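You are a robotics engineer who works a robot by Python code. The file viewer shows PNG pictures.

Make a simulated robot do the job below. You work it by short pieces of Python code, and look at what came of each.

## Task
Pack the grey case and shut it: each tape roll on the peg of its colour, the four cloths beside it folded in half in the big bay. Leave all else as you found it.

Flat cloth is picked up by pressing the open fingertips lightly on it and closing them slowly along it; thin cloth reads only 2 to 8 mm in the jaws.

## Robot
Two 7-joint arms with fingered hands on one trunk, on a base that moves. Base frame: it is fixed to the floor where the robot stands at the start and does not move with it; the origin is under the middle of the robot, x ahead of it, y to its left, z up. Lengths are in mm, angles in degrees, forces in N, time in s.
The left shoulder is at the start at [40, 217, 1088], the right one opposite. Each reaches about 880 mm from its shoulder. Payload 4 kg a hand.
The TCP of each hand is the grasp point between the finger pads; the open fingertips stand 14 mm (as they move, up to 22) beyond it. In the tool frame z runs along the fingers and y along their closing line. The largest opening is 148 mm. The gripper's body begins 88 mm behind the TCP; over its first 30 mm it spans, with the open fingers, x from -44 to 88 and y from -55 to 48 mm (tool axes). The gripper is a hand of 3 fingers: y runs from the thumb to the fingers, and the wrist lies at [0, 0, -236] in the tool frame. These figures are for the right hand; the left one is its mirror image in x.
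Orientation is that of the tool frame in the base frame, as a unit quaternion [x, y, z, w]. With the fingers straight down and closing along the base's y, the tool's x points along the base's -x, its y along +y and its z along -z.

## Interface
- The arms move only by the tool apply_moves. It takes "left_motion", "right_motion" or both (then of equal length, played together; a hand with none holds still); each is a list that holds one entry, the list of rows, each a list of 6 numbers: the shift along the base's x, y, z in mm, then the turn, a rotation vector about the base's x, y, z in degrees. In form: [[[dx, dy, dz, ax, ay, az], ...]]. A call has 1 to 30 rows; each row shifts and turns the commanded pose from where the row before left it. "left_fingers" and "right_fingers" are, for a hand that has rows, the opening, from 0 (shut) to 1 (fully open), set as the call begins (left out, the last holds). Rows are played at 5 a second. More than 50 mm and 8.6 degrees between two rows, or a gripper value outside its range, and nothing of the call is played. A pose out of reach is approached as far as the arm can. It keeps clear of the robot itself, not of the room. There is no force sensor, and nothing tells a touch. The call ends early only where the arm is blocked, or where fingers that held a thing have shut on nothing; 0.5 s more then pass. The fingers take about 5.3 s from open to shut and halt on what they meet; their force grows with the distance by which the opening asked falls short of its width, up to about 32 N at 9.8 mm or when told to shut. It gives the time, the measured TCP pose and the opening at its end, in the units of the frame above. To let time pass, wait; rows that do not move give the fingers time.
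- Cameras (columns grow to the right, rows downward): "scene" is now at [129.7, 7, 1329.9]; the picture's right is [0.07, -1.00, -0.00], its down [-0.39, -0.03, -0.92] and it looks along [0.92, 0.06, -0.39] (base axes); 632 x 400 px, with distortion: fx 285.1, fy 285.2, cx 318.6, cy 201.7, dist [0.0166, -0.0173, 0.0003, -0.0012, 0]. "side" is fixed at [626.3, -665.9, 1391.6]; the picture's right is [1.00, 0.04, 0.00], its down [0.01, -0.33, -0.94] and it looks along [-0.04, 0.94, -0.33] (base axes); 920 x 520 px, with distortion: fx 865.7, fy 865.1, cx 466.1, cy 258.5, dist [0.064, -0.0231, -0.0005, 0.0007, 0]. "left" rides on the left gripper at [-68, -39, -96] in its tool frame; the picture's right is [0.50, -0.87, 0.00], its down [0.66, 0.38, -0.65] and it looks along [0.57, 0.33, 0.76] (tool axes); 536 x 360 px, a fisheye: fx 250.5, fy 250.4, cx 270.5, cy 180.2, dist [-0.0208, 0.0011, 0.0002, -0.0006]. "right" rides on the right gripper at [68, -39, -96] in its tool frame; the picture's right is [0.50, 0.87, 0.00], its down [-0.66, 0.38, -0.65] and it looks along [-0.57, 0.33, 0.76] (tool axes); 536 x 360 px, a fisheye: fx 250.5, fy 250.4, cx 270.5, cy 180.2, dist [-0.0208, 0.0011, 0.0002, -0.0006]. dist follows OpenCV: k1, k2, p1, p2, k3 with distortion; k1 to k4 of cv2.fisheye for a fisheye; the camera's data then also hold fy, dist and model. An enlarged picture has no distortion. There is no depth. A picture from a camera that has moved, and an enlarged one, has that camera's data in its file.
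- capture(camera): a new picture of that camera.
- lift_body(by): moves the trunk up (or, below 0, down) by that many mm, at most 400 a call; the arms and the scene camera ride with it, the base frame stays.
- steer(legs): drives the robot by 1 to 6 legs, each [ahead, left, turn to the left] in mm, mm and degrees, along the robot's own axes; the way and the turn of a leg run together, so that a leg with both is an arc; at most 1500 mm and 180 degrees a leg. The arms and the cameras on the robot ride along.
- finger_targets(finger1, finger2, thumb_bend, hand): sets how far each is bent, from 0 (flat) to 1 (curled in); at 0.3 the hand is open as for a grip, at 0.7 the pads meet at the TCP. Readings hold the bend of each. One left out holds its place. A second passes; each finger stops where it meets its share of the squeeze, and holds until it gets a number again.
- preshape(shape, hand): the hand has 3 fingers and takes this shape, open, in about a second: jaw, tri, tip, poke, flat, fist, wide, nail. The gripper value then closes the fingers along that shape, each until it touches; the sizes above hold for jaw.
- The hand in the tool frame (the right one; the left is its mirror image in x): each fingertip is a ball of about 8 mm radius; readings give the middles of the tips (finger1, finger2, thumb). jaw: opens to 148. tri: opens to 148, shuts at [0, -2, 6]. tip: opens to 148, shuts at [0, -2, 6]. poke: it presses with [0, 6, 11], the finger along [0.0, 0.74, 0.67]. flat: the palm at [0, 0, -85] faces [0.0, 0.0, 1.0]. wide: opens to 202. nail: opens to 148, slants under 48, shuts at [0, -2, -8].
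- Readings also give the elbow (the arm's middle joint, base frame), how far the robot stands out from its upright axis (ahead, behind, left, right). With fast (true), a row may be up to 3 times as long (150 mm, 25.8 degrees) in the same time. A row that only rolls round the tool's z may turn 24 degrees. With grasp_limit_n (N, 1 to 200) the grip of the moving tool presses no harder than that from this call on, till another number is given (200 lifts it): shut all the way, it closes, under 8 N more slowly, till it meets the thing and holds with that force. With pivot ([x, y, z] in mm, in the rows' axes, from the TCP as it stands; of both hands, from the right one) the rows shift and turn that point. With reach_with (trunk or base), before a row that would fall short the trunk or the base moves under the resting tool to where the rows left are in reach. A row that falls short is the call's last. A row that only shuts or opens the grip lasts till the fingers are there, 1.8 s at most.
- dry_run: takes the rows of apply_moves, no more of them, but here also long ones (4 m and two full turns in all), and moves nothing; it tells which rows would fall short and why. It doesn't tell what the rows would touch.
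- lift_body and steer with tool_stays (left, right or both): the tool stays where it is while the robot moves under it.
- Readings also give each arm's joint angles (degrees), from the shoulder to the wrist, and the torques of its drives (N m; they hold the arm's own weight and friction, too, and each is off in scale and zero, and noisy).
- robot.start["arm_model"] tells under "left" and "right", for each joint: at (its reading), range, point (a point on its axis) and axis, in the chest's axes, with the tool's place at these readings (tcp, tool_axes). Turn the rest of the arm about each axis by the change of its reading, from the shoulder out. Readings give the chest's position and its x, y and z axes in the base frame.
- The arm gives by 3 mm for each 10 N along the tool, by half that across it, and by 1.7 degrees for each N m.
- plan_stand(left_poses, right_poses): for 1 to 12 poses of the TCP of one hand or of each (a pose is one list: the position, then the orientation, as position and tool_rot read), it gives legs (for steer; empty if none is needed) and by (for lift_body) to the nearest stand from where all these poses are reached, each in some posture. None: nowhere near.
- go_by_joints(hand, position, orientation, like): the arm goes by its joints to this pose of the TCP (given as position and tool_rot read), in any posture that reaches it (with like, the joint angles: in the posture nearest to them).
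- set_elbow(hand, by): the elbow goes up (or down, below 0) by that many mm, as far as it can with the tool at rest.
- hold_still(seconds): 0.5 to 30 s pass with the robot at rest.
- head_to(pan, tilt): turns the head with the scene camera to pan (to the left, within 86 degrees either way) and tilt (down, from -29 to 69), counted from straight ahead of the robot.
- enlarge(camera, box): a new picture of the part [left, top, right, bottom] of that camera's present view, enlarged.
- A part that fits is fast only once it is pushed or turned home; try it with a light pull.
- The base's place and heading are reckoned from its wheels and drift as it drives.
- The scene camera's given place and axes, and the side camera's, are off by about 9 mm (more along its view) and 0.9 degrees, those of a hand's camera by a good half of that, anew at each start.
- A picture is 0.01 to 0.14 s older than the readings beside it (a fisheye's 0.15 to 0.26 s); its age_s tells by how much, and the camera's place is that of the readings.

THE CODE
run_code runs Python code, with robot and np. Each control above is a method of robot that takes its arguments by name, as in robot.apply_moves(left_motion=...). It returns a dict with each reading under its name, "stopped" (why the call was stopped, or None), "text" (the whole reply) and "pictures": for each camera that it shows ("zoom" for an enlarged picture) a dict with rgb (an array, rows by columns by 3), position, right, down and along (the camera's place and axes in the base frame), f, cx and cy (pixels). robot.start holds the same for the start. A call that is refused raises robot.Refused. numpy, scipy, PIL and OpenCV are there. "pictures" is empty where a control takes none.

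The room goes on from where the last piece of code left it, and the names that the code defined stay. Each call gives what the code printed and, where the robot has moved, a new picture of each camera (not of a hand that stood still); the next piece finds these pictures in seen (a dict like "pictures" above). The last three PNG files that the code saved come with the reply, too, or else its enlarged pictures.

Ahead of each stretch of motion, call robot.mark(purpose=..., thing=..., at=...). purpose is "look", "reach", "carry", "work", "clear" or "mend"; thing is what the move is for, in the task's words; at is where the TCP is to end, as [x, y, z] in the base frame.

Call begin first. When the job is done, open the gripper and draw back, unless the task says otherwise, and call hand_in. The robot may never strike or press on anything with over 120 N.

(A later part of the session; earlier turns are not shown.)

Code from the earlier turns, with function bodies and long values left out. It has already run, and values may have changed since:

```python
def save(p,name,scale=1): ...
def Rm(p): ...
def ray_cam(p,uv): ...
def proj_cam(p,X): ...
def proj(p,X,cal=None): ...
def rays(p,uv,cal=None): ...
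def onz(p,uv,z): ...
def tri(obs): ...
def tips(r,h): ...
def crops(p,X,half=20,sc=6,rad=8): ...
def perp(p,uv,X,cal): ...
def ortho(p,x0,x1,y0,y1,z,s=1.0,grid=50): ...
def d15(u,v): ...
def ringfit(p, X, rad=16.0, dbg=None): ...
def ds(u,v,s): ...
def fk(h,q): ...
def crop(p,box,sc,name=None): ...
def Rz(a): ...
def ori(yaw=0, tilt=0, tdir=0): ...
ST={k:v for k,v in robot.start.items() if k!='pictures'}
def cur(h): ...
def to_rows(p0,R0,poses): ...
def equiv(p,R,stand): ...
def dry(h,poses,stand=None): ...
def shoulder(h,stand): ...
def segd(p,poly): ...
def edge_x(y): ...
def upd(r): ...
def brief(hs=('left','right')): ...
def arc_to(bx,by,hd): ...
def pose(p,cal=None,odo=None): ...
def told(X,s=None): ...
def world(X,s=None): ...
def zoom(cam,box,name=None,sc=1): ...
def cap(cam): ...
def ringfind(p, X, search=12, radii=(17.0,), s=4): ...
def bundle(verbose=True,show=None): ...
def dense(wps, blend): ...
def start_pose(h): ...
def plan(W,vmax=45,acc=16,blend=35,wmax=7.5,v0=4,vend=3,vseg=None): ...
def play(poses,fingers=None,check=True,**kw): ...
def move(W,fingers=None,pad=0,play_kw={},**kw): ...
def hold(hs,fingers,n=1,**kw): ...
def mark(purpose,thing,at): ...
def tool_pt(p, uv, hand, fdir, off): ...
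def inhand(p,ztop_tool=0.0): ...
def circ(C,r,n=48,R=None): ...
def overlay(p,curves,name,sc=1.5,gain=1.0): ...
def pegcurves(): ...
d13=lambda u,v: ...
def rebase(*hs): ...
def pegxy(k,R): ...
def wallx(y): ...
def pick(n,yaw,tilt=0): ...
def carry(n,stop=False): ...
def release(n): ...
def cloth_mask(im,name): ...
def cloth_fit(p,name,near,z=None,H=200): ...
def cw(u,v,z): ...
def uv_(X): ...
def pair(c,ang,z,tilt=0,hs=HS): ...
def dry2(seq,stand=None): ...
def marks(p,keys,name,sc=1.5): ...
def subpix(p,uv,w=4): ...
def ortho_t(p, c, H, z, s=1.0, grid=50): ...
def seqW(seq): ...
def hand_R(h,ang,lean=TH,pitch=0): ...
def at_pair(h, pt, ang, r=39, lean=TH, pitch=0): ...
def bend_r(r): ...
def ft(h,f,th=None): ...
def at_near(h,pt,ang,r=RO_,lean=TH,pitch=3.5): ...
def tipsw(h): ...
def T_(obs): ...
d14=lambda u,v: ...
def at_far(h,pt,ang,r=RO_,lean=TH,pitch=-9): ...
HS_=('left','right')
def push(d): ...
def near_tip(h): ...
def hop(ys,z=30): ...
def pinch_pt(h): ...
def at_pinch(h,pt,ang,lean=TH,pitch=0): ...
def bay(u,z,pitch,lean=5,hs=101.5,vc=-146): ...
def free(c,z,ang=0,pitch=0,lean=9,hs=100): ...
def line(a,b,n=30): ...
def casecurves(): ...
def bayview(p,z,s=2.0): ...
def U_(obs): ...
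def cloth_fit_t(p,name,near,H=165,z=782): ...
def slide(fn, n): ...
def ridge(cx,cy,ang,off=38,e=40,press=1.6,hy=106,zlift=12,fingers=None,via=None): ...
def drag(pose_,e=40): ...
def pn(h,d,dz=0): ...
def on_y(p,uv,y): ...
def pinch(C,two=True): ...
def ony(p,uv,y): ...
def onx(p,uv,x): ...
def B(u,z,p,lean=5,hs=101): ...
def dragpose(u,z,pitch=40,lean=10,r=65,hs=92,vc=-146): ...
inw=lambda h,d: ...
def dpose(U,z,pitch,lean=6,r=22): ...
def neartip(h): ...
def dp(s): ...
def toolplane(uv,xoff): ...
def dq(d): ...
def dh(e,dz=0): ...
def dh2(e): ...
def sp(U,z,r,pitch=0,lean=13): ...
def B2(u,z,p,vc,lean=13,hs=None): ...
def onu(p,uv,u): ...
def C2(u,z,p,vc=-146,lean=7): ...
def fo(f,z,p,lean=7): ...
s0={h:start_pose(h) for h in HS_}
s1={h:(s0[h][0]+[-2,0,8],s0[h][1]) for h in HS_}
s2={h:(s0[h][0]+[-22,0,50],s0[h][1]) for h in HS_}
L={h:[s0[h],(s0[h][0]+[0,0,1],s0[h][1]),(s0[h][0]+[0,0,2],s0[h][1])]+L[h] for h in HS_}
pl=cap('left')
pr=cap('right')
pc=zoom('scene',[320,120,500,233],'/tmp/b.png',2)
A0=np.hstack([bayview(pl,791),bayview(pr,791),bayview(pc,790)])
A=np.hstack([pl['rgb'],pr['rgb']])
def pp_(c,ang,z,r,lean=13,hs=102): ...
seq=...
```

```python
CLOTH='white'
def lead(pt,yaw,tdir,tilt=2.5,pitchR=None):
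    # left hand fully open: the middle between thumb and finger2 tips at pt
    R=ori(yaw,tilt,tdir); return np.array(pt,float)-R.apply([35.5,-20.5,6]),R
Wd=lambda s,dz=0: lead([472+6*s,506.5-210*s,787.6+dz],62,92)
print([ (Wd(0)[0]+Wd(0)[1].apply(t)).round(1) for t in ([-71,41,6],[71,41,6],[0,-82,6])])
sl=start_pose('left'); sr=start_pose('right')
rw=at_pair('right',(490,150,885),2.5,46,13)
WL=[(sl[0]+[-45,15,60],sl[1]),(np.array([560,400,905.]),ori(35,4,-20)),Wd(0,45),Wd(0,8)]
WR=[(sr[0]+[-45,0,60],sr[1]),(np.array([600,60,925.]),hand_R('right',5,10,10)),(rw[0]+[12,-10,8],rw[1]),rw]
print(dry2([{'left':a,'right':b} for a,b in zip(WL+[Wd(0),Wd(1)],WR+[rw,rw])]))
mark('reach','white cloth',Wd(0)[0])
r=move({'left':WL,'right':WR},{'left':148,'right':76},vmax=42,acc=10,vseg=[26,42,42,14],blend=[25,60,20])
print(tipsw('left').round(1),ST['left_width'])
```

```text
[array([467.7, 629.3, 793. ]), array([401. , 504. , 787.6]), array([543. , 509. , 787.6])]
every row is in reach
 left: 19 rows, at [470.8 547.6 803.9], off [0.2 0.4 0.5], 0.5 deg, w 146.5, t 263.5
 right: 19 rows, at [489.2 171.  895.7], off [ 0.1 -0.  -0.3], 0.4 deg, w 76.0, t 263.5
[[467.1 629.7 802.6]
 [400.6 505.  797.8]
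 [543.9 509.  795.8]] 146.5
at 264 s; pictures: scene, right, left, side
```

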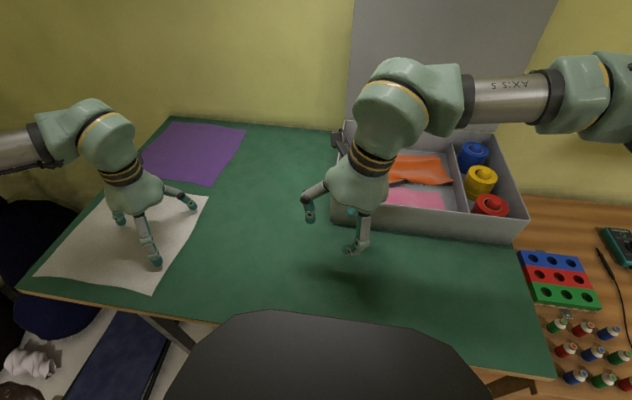

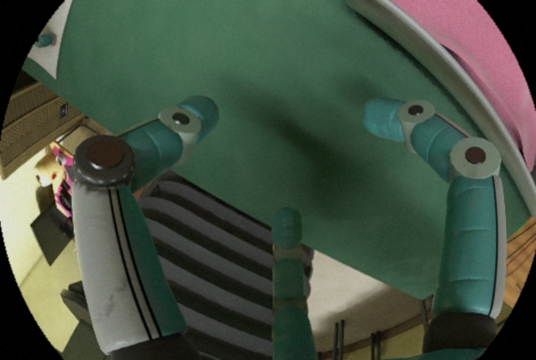

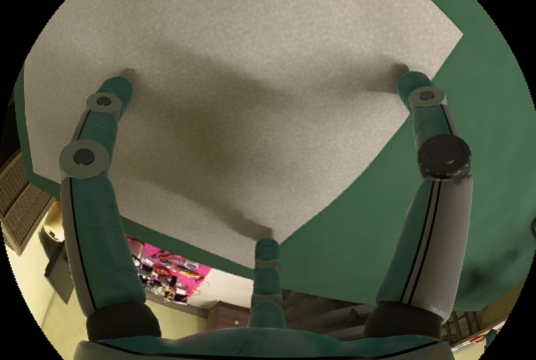

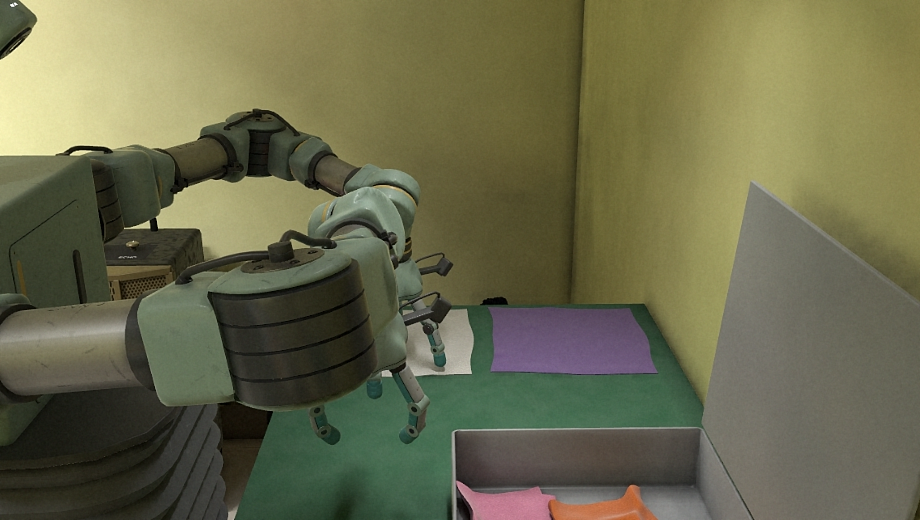

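```python
pl=cap('left'); im=ortho_t(pl,(470,560),170,782,2.0); save(im,'/tmp/a.png')
mark('work','white cloth',Wd(1)[0])
r=move({'left':[Wd(0,-0.5)]},vmax=5)
print(tipsw('left').round(1),ST['left_fingertips'])
pc=zoom('scene',[370,130,500,212],'/tmp/b.png',1.5)
```

```text
left: 2 rows, at [470.3 547.5 796.4], off [-0.3  0.3  1.5], 0.1 deg, w 146.7, t 264.5
[[466.8 629.6 794.8]
 [400.1 505.  790. ]
 [543.4 508.8 788.9]] [[-70.6, 41.7, 5.3], [70.8, 41.8, 4.6], [0.0, -82.9, 5.6]]
at 265 s; pictures: scene, left, side, a.png, b.png
```

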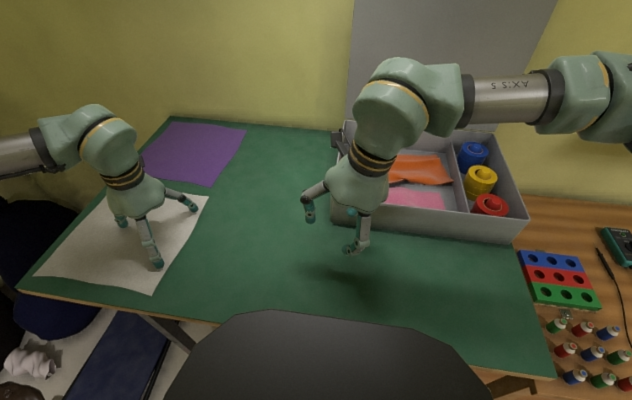

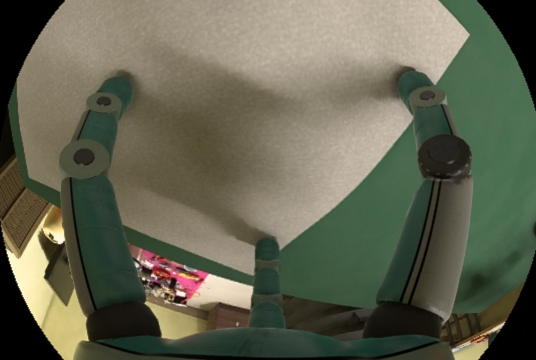

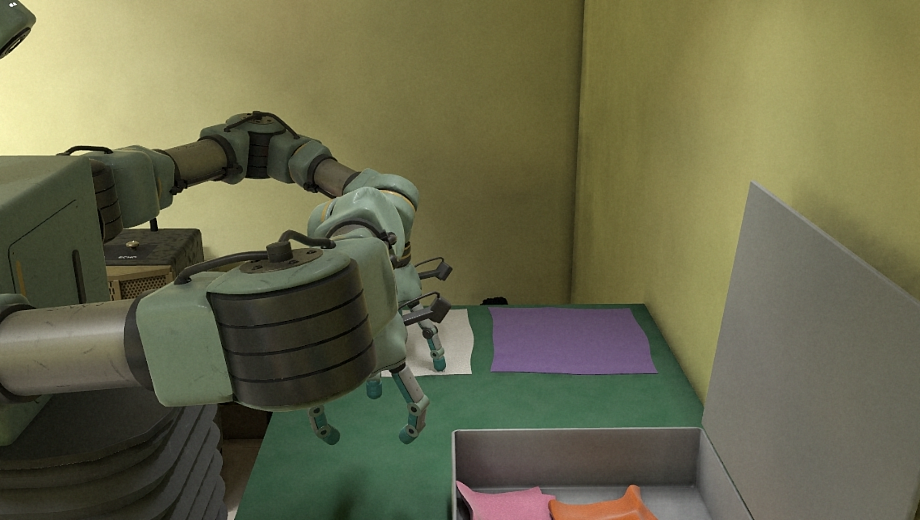

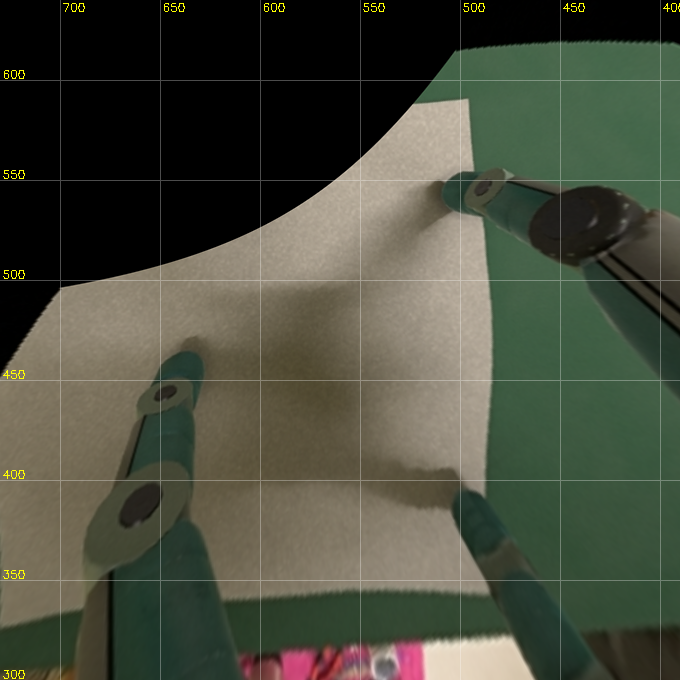

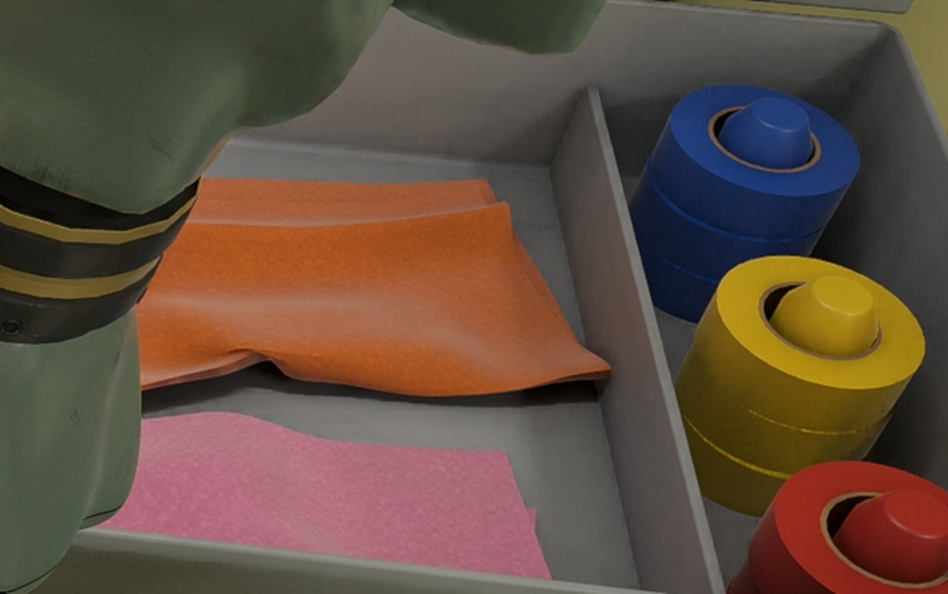

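```python
r=play(slide(lambda s:{'left':Wd(s,-0.5-0.5*min(1,s*40))},15))
print(tipsw('left').round(1),ST['left_fingertips'])
pl=cap('left'); pc=zoom('scene',[130,170,340,310],'/tmp/b.png',1.5); pr=cap('right')
A=np.hstack([ortho_t(p,(474,400),170,782,1.8) for p in (pl,pc,pr)]); save(A,'/tmp/a.png')
```

```text
left: 15 rows, at [476.9 337.8 795. ], off [0.3 0.6 0.6], 0.3 deg, w 147.4, t 268.0
[[472.8 419.8 793.2]
 [407.8 294.2 787.9]
 [549.1 299.8 787.3]] [[-70.6, 41.7, 5.3], [71.0, 40.7, 5.4], [0.3, -81.8, 5.9]]
at 268 s; pictures: scene, left, side, b.png, a.png
```

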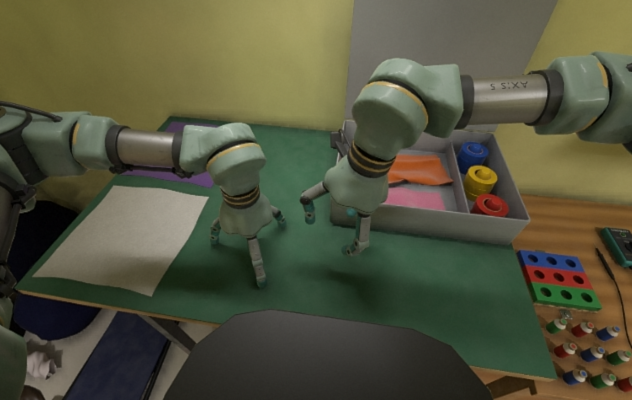

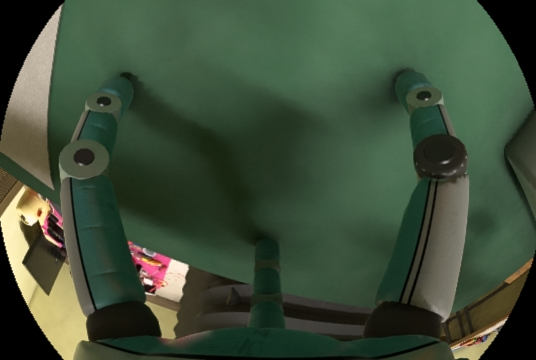

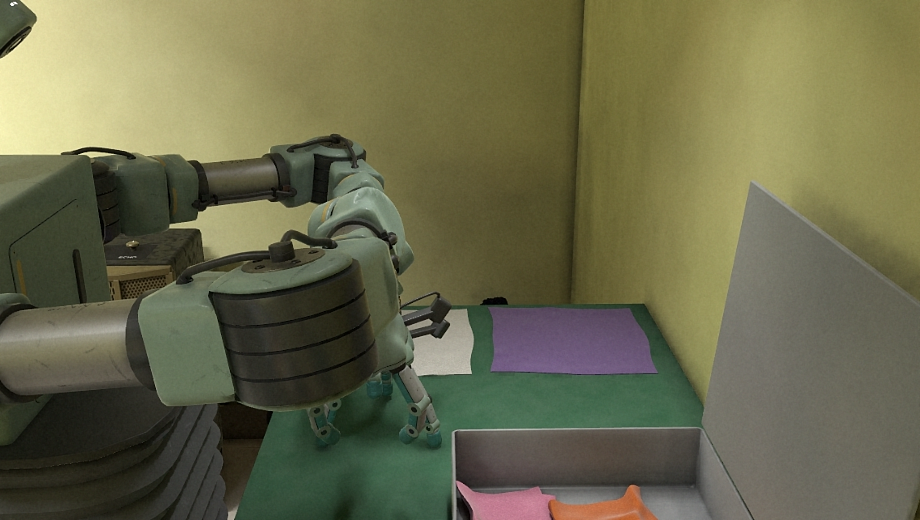

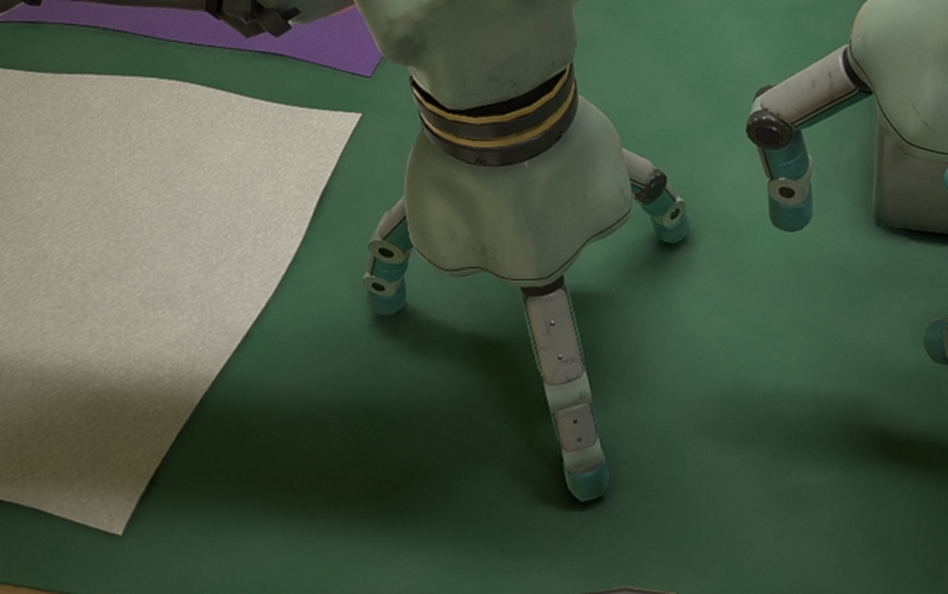

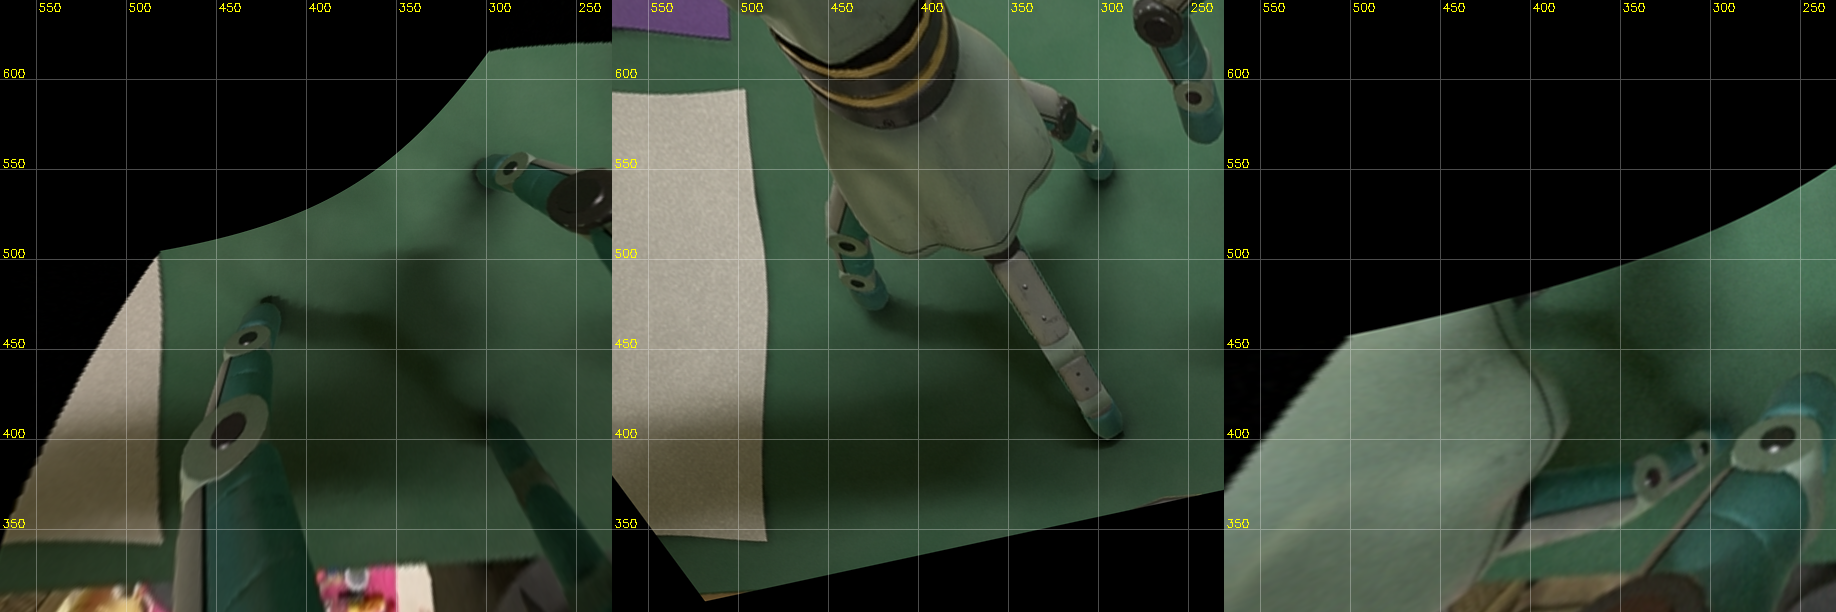

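```python
Wd=lambda s,dz=0: lead([472+6*s,510-210*s,784.6+dz],62,92,3.2)
mark('mend','white cloth',Wd(0)[0])
p0,R0=start_pose('left')
r=move({'left':[(p0+[0,12,22],R0),Wd(0.04,24),Wd(0,8),Wd(0)]},vmax=42,acc=10,vseg=[20,42,14,4],blend=[14,14,0])
print(tipsw('left').round(1),ST['left_fingertips'])
```

```text
left: 12 rows, at [471.2 550.9 796.3], off [0.6 0.3 3.4], 0.4 deg, w 147.6, t 270.8
[[467.3 633.  795.1]
 [400.4 506.5 788.8]
 [543.4 512.8 788.6]] [[-70.6, 41.7, 5.3], [72.6, 41.7, 5.1], [0.3, -81.8, 5.9]]
at 271 s; pictures: scene, left, side
```

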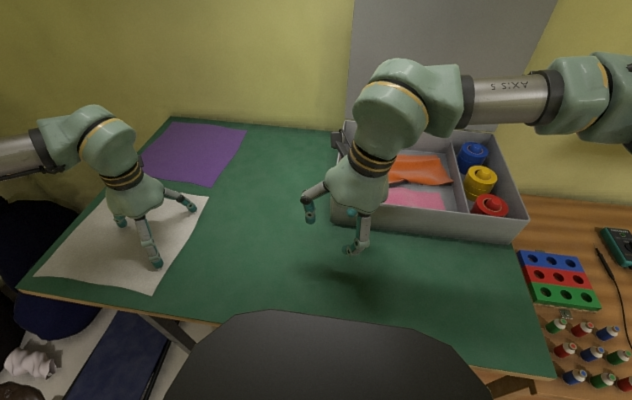

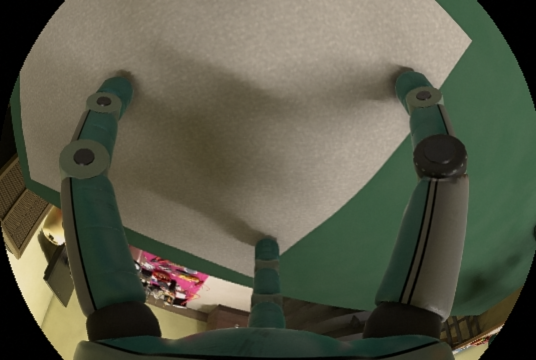

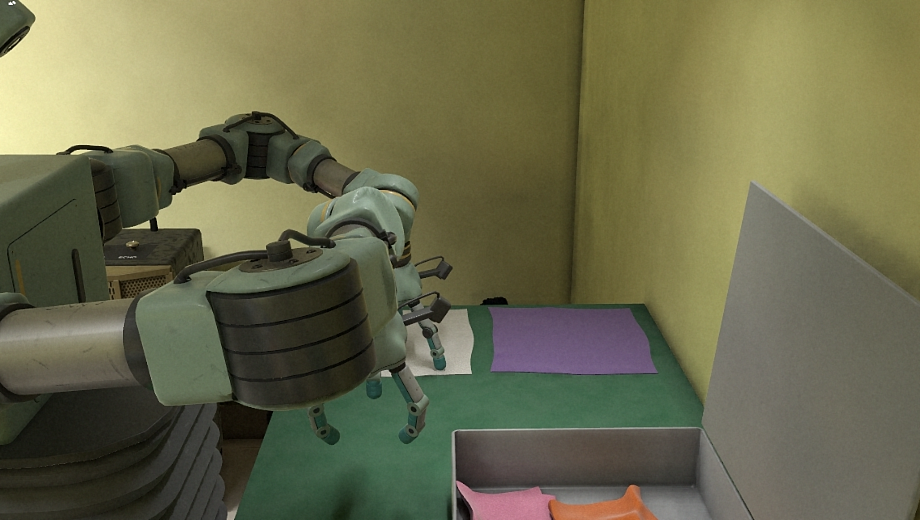

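```python
pl0=cap('left')
mark('work','white cloth',Wd(1)[0])
r=play(slide(lambda s:{'left':Wd(s*14/210)},4))
print(tipsw('left').round(1),ST['left_fingertips'])
pl=cap('left')
A=np.hstack([ortho_t(p,(474,530),150,782,2.5) for p in (pl0,pl)]); save(A,'/tmp/a.png')
```

```text
left: 4 rows, at [471.2 539.1 796. ], off [0.2 2.5 3.1], 0.4 deg, w 146.3, t 272.2
[[467.3 621.2 794.7]
 [401.8 496.  788.7]
 [543.4 501.  788.2]] [[-70.6, 41.7, 5.3], [70.8, 41.1, 5.1], [0.3, -81.8, 5.9]]
at 272 s; pictures: scene, left, side, a.png
```

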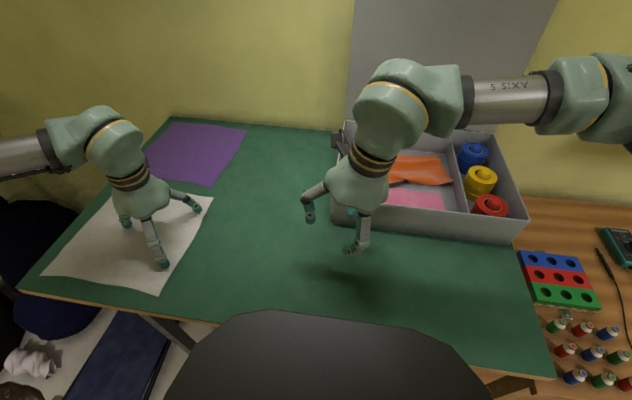

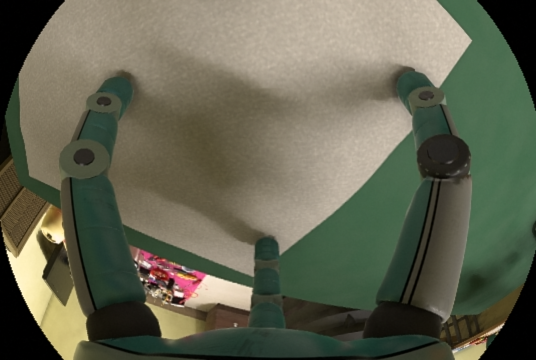

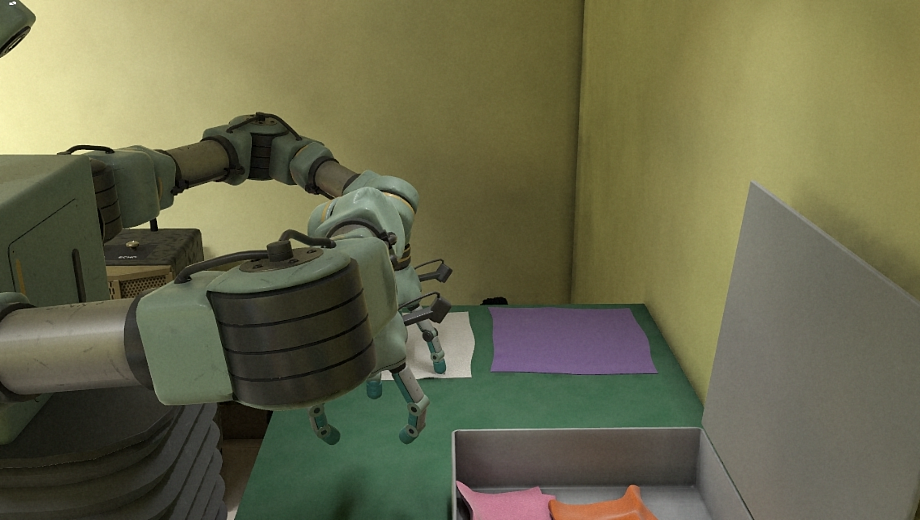

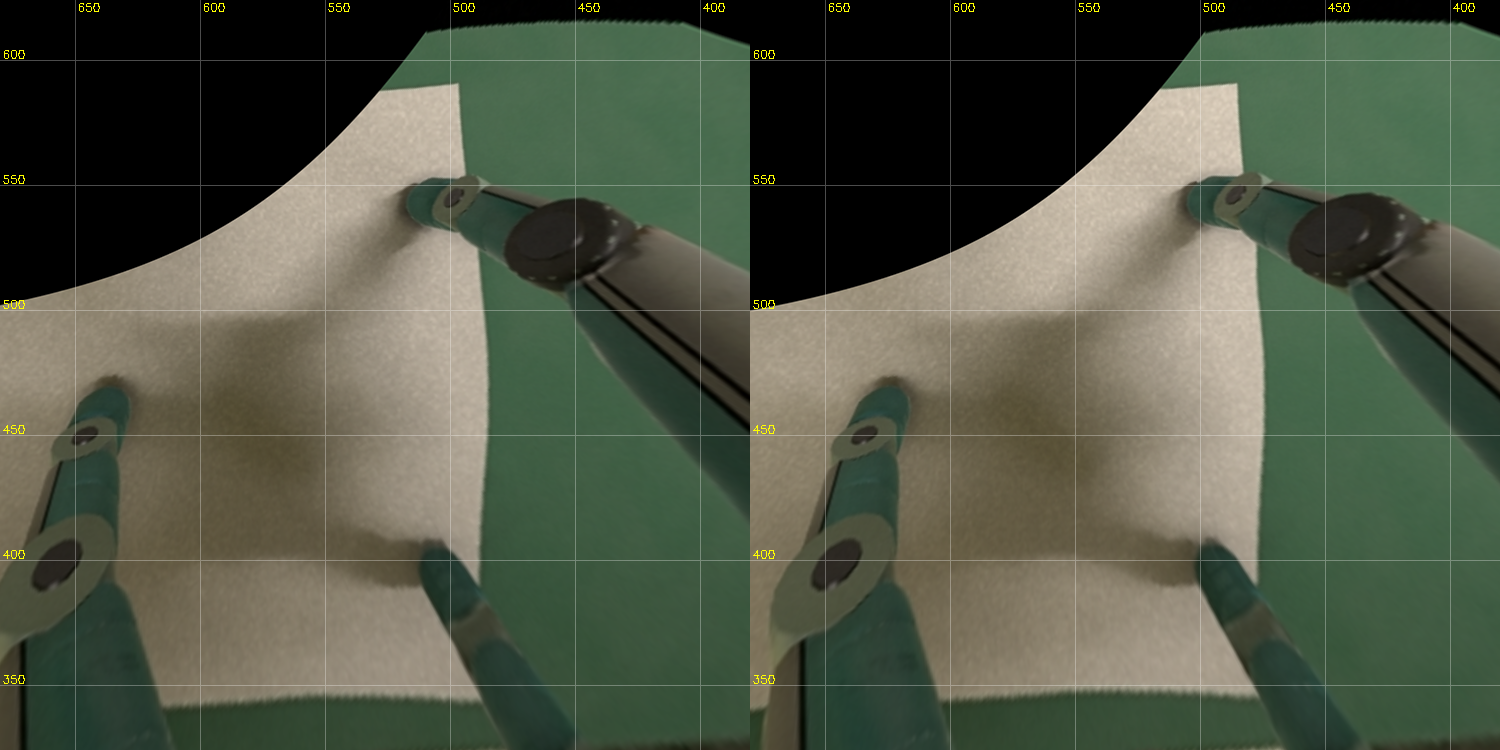

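```python
r=play(slide(lambda s:{'left':Wd((14+196*s)/210,-0.4*s)},16))
print(tipsw('left').round(1),ST['left_fingertips'])
pl=cap('left'); pc=zoom('scene',[90,170,320,320],'/tmp/b.png',1.5)
A=np.hstack([ortho_t(p,(474,400),170,782,2.2) for p in (pl,pc)]); save(A,'/tmp/a.png')
```

```text
left: 16 rows, at [477.3 343.2 796.3], off [0.7 2.6 3.8], 0.5 deg, w 147.2, t 276.1
[[473.2 425.3 795. ]
 [408.8 298.3 788.3]
 [549.6 305.2 788.5]] [[-70.6, 41.7, 5.3], [71.9, 39.6, 5.9], [0.3, -81.8, 5.9]]
at 276 s; pictures: scene, left, side, b.png, a.png
```

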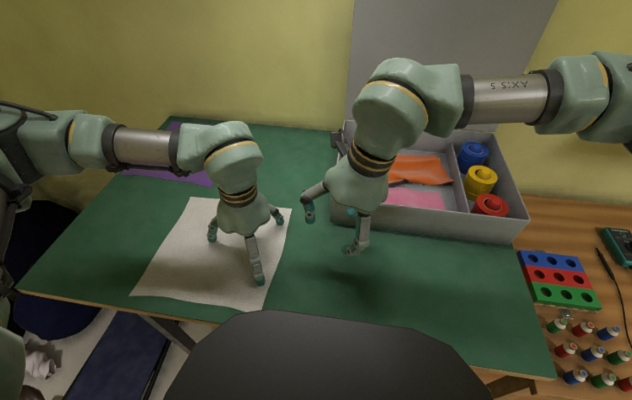

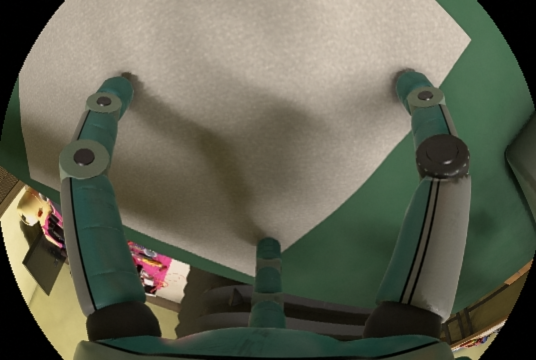

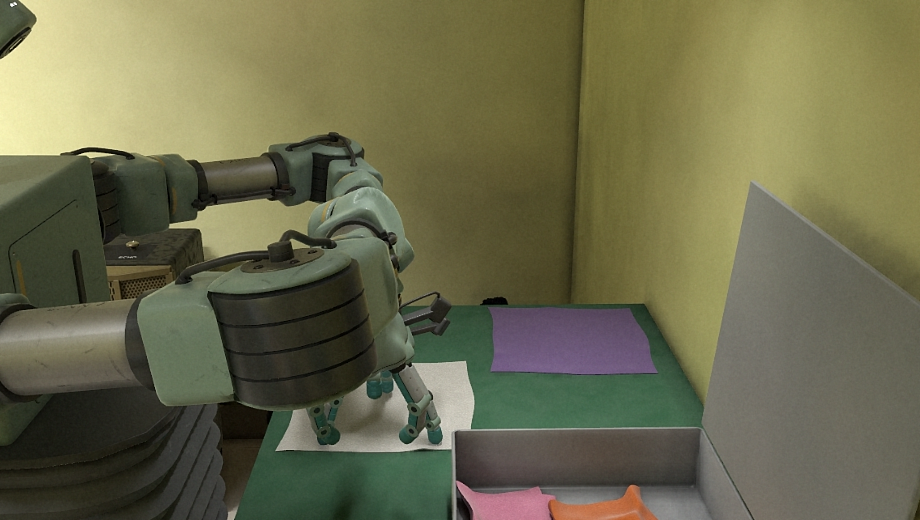

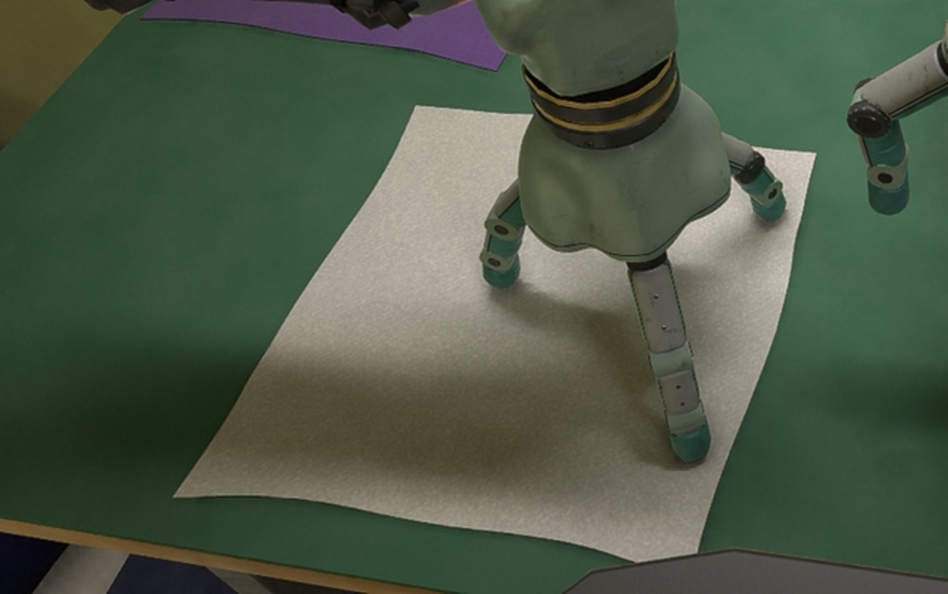

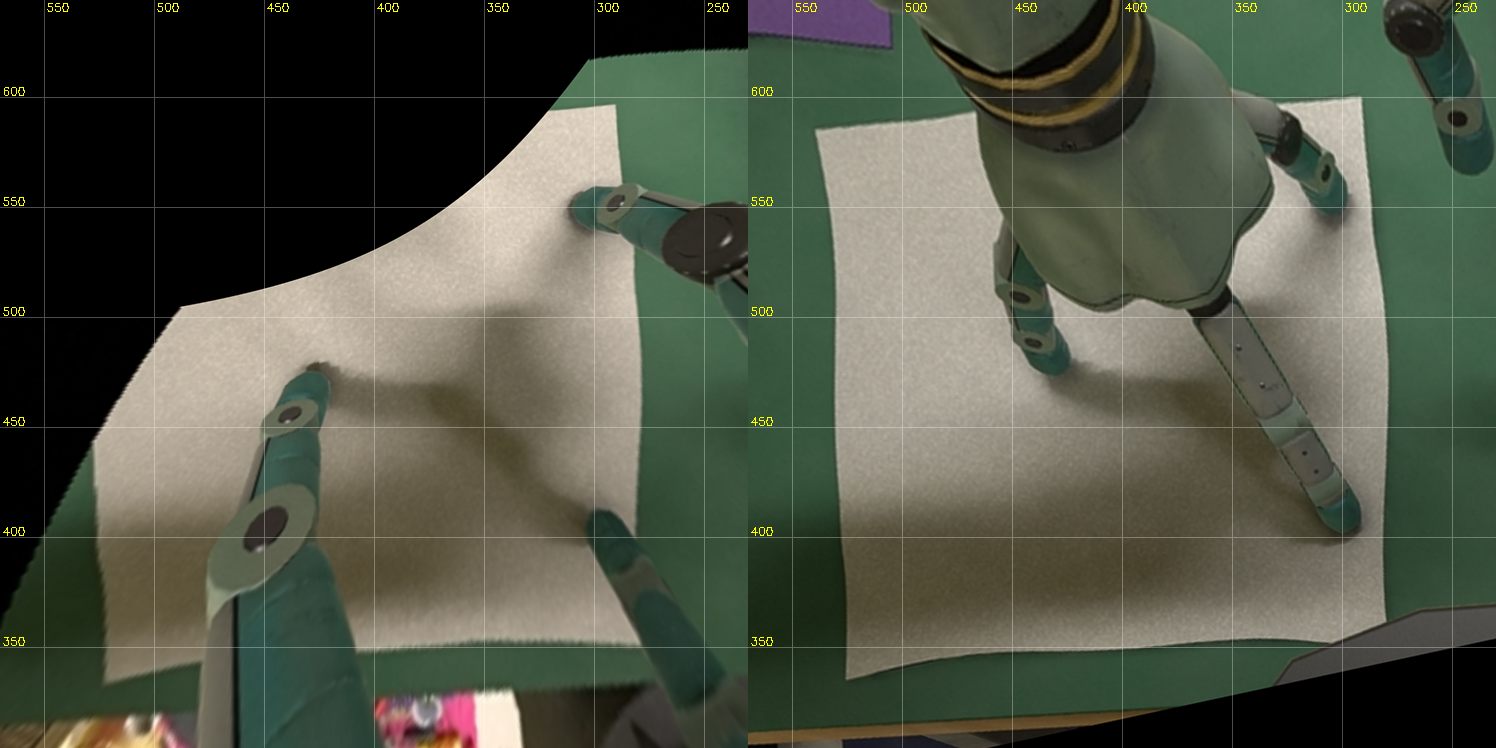

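```python
aP=3.0
CW={'left':(464,506),'right':(474.5,303)}
def mp(C,z,r,lean=13,pitch=0):
    zz=z if isinstance(z,dict) else {h:z for h in HS_}
    return {h:at_pair(h,list(C[h])+[zz[h]],aP,r,lean,pitch) for h in HS_}
hv=mp(CW,802,30)
p0,R0=start_pose('left')
mark('reach','white cloth',hv['right'][0])
play({'left':[(p0+[0,0,8],R0),(p0+[0,2,20],R0)]})
sr=start_pose('right'); sl=start_pose('left')
r=move({'left':[(hv['left'][0]+[0,-12,22],hv['left'][1]),hv['left']],'right':[(hv['right'][0]+[0,-12,24],hv['right'][1]),hv['right']]},{'left':76},vmax=36,acc=8,vseg=[36,10],blend=14)
print(ST['left_width'])
ft('left',0.58,0.49); ft('right',0.58,0.49)
pl=cap('left'); pr=cap('right')
A=np.hstack([ortho_t(p,(470,404),150,782,2.5) for p in (pl,pr)]); save(A,'/tmp/a.png')
for h in HS_: print(h,tipsw(h).round(1).tolist())
```

```text
left: 2 rows, at [476.6 342.6 813.1], off [0.  0.  0.6], 0.2 deg, w 147.2, t 277.2
 left: 14 rows, at [464.7 493.6 811.7], off [0.  0.8 0.5], 0.2 deg, w 75.4, t 280.5
 right: 14 rows, at [473.7 316.2 810. ], off [-0.1 -0.  -1.2], 0.3 deg, w 76.0, t 280.5
75.4
  left bend [0.57, 0.57, 0.49] tips [[-28.1, 16.7, 7.2], [27.7, 17.0, 5.5], [-0.2, -46.8, 5.5]] off [-0.1  0.8  0.5] pair z [801.  802.4] t 281.4
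  right bend [0.57, 0.57, 0.49] tips [[27.9, 15.9, 6.0], [-28.6, 15.9, 6.2], [0.5, -46.1, 6.4]] off [-0.2  0.3 -1. ] pair z [800.6 800.7] t 282.3
left [[492.0, 509.7, 801.0], [436.3, 507.4, 802.4], [467.4, 446.8, 817.0]]
right [[502.2, 303.9, 800.6], [445.8, 300.9, 800.7], [471.6, 362.8, 814.4]]
at 282 s; pictures: scene, right, left, side, a.png
```

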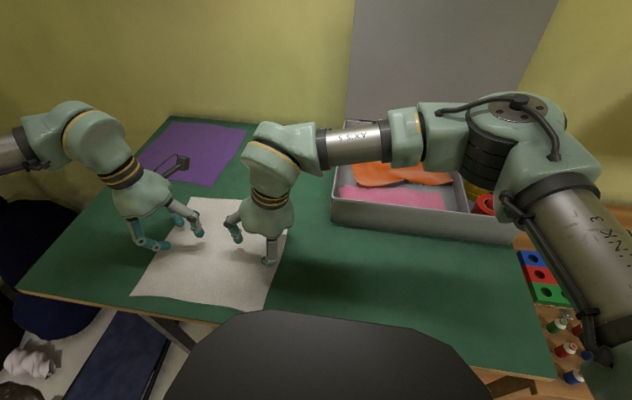

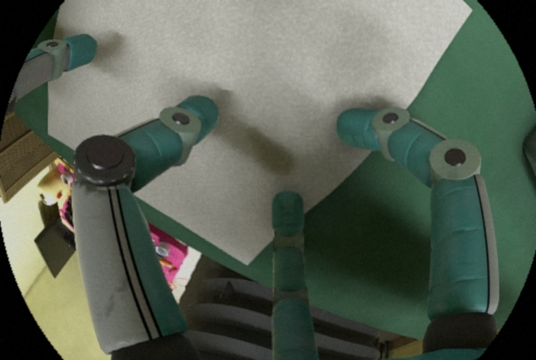

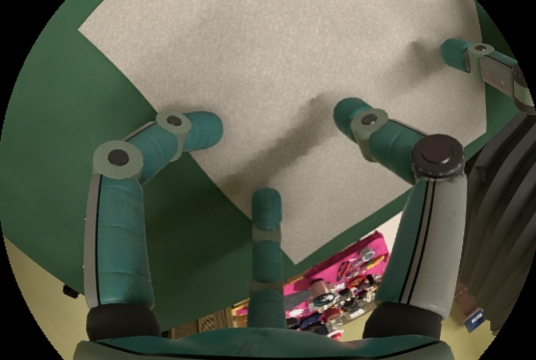

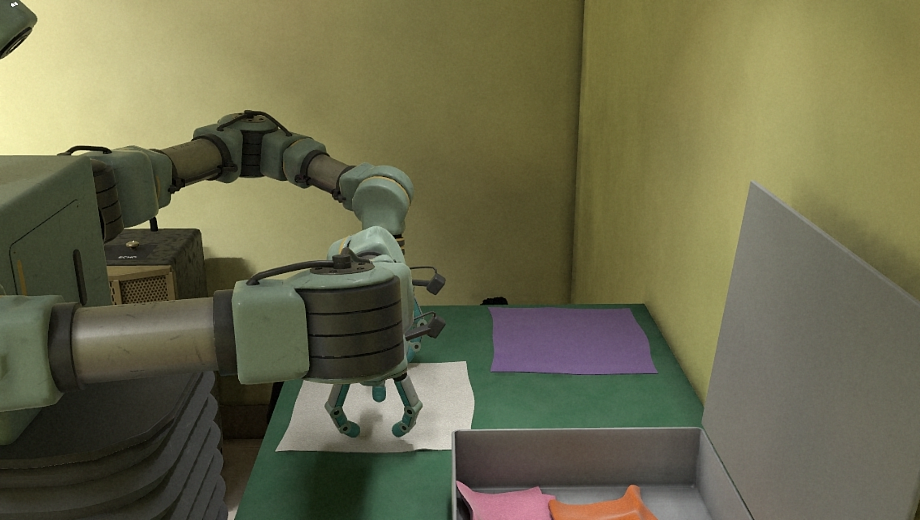

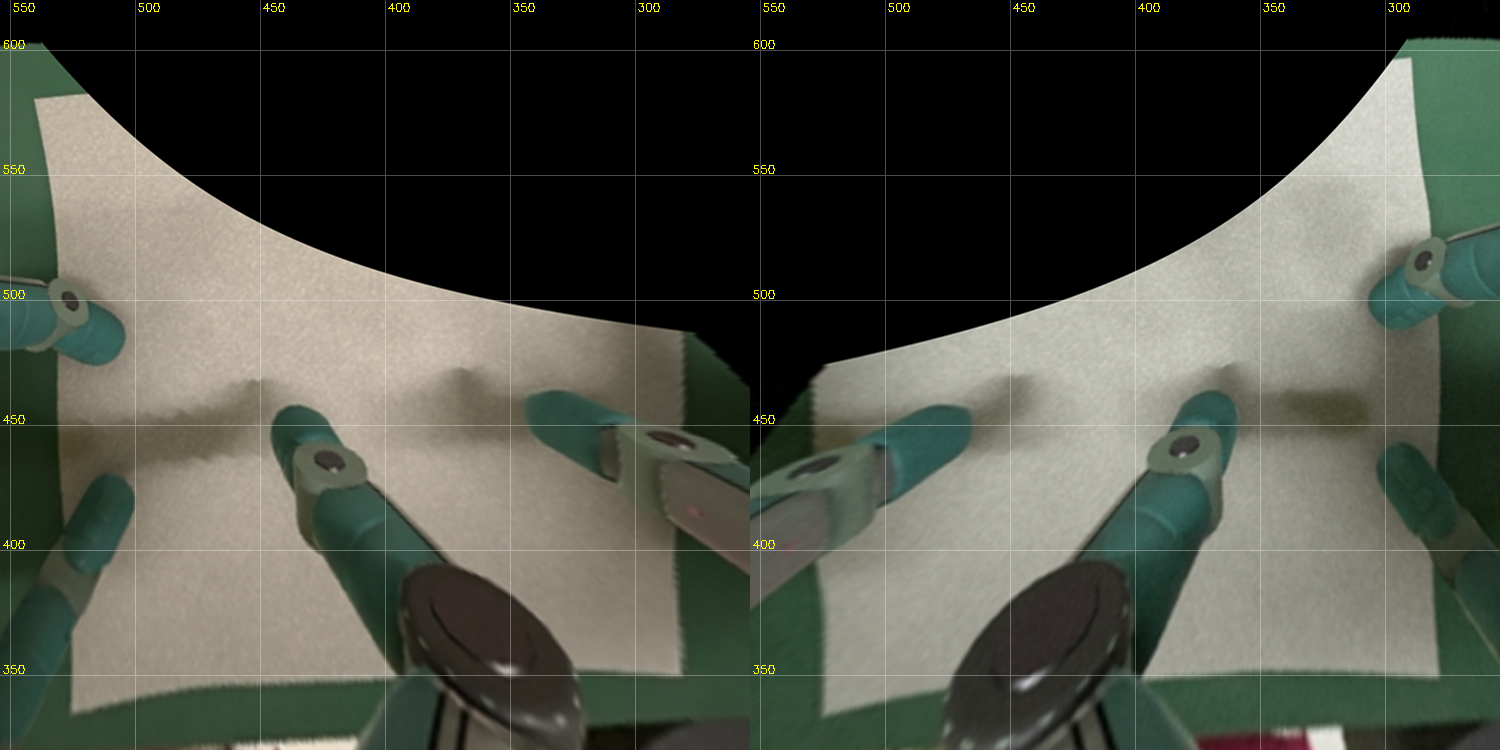

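```python
rebase(*HS_)
CW={'left':(461,507),'right':(473,302.5)}
g1=mp(CW,794,32); g2=mp(CW,786.6,32)
mark('work','white cloth',g2['right'][0])
r=move(seqW([g1,g2]),vseg=[8,4],blend=1)
for h in HS_: print(h,tipsw(h).round(1).tolist())
ft('left',0.645); ft('right',0.645)
zl=zoom('left',[150,70,400,251]); zr=zoom('right',[140,70,390,251])
A=np.hstack([zl['rgb'],zr['rgb']]); save(A,'/tmp/a.png',1.7)
pc=zoom('scene',[110,190,310,315],'/tmp/b.png',2)
```

```text
left: 4 rows, at [461.9 492.4 799.3], off [ 0.2 -0.4  3.3], 0.2 deg, w 53.5, t 283.4
 right: 4 rows, at [472.1 316.4 799. ], off [-0.2 -0.3  3. ], 0.2 deg, w 52.7, t 283.4
left [[489.2, 508.6, 788.6], [433.4, 506.2, 790.1], [464.6, 445.6, 804.5]]
right [[500.7, 303.8, 789.6], [444.3, 300.8, 789.4], [470.1, 362.7, 803.2]]
  left bend [0.61, 0.64, 0.49] tips [[-19.4, 12.4, 6.4], [16.5, 9.5, 6.7], [-0.2, -46.8, 5.5]] off [2.4 0.7 3.5] pair z [790.8 790.7] t 284.8
  right bend [0.59, 0.64, 0.49] tips [[21.4, 13.0, 9.5], [-15.8, 9.4, 6.7], [0.5, -46.1, 6.4]] off [ 4.3 -2.3  5.8] pair z [790. 793.] t 285.8
at 286 s; pictures: scene, right, left, side, a.png, b.png
```

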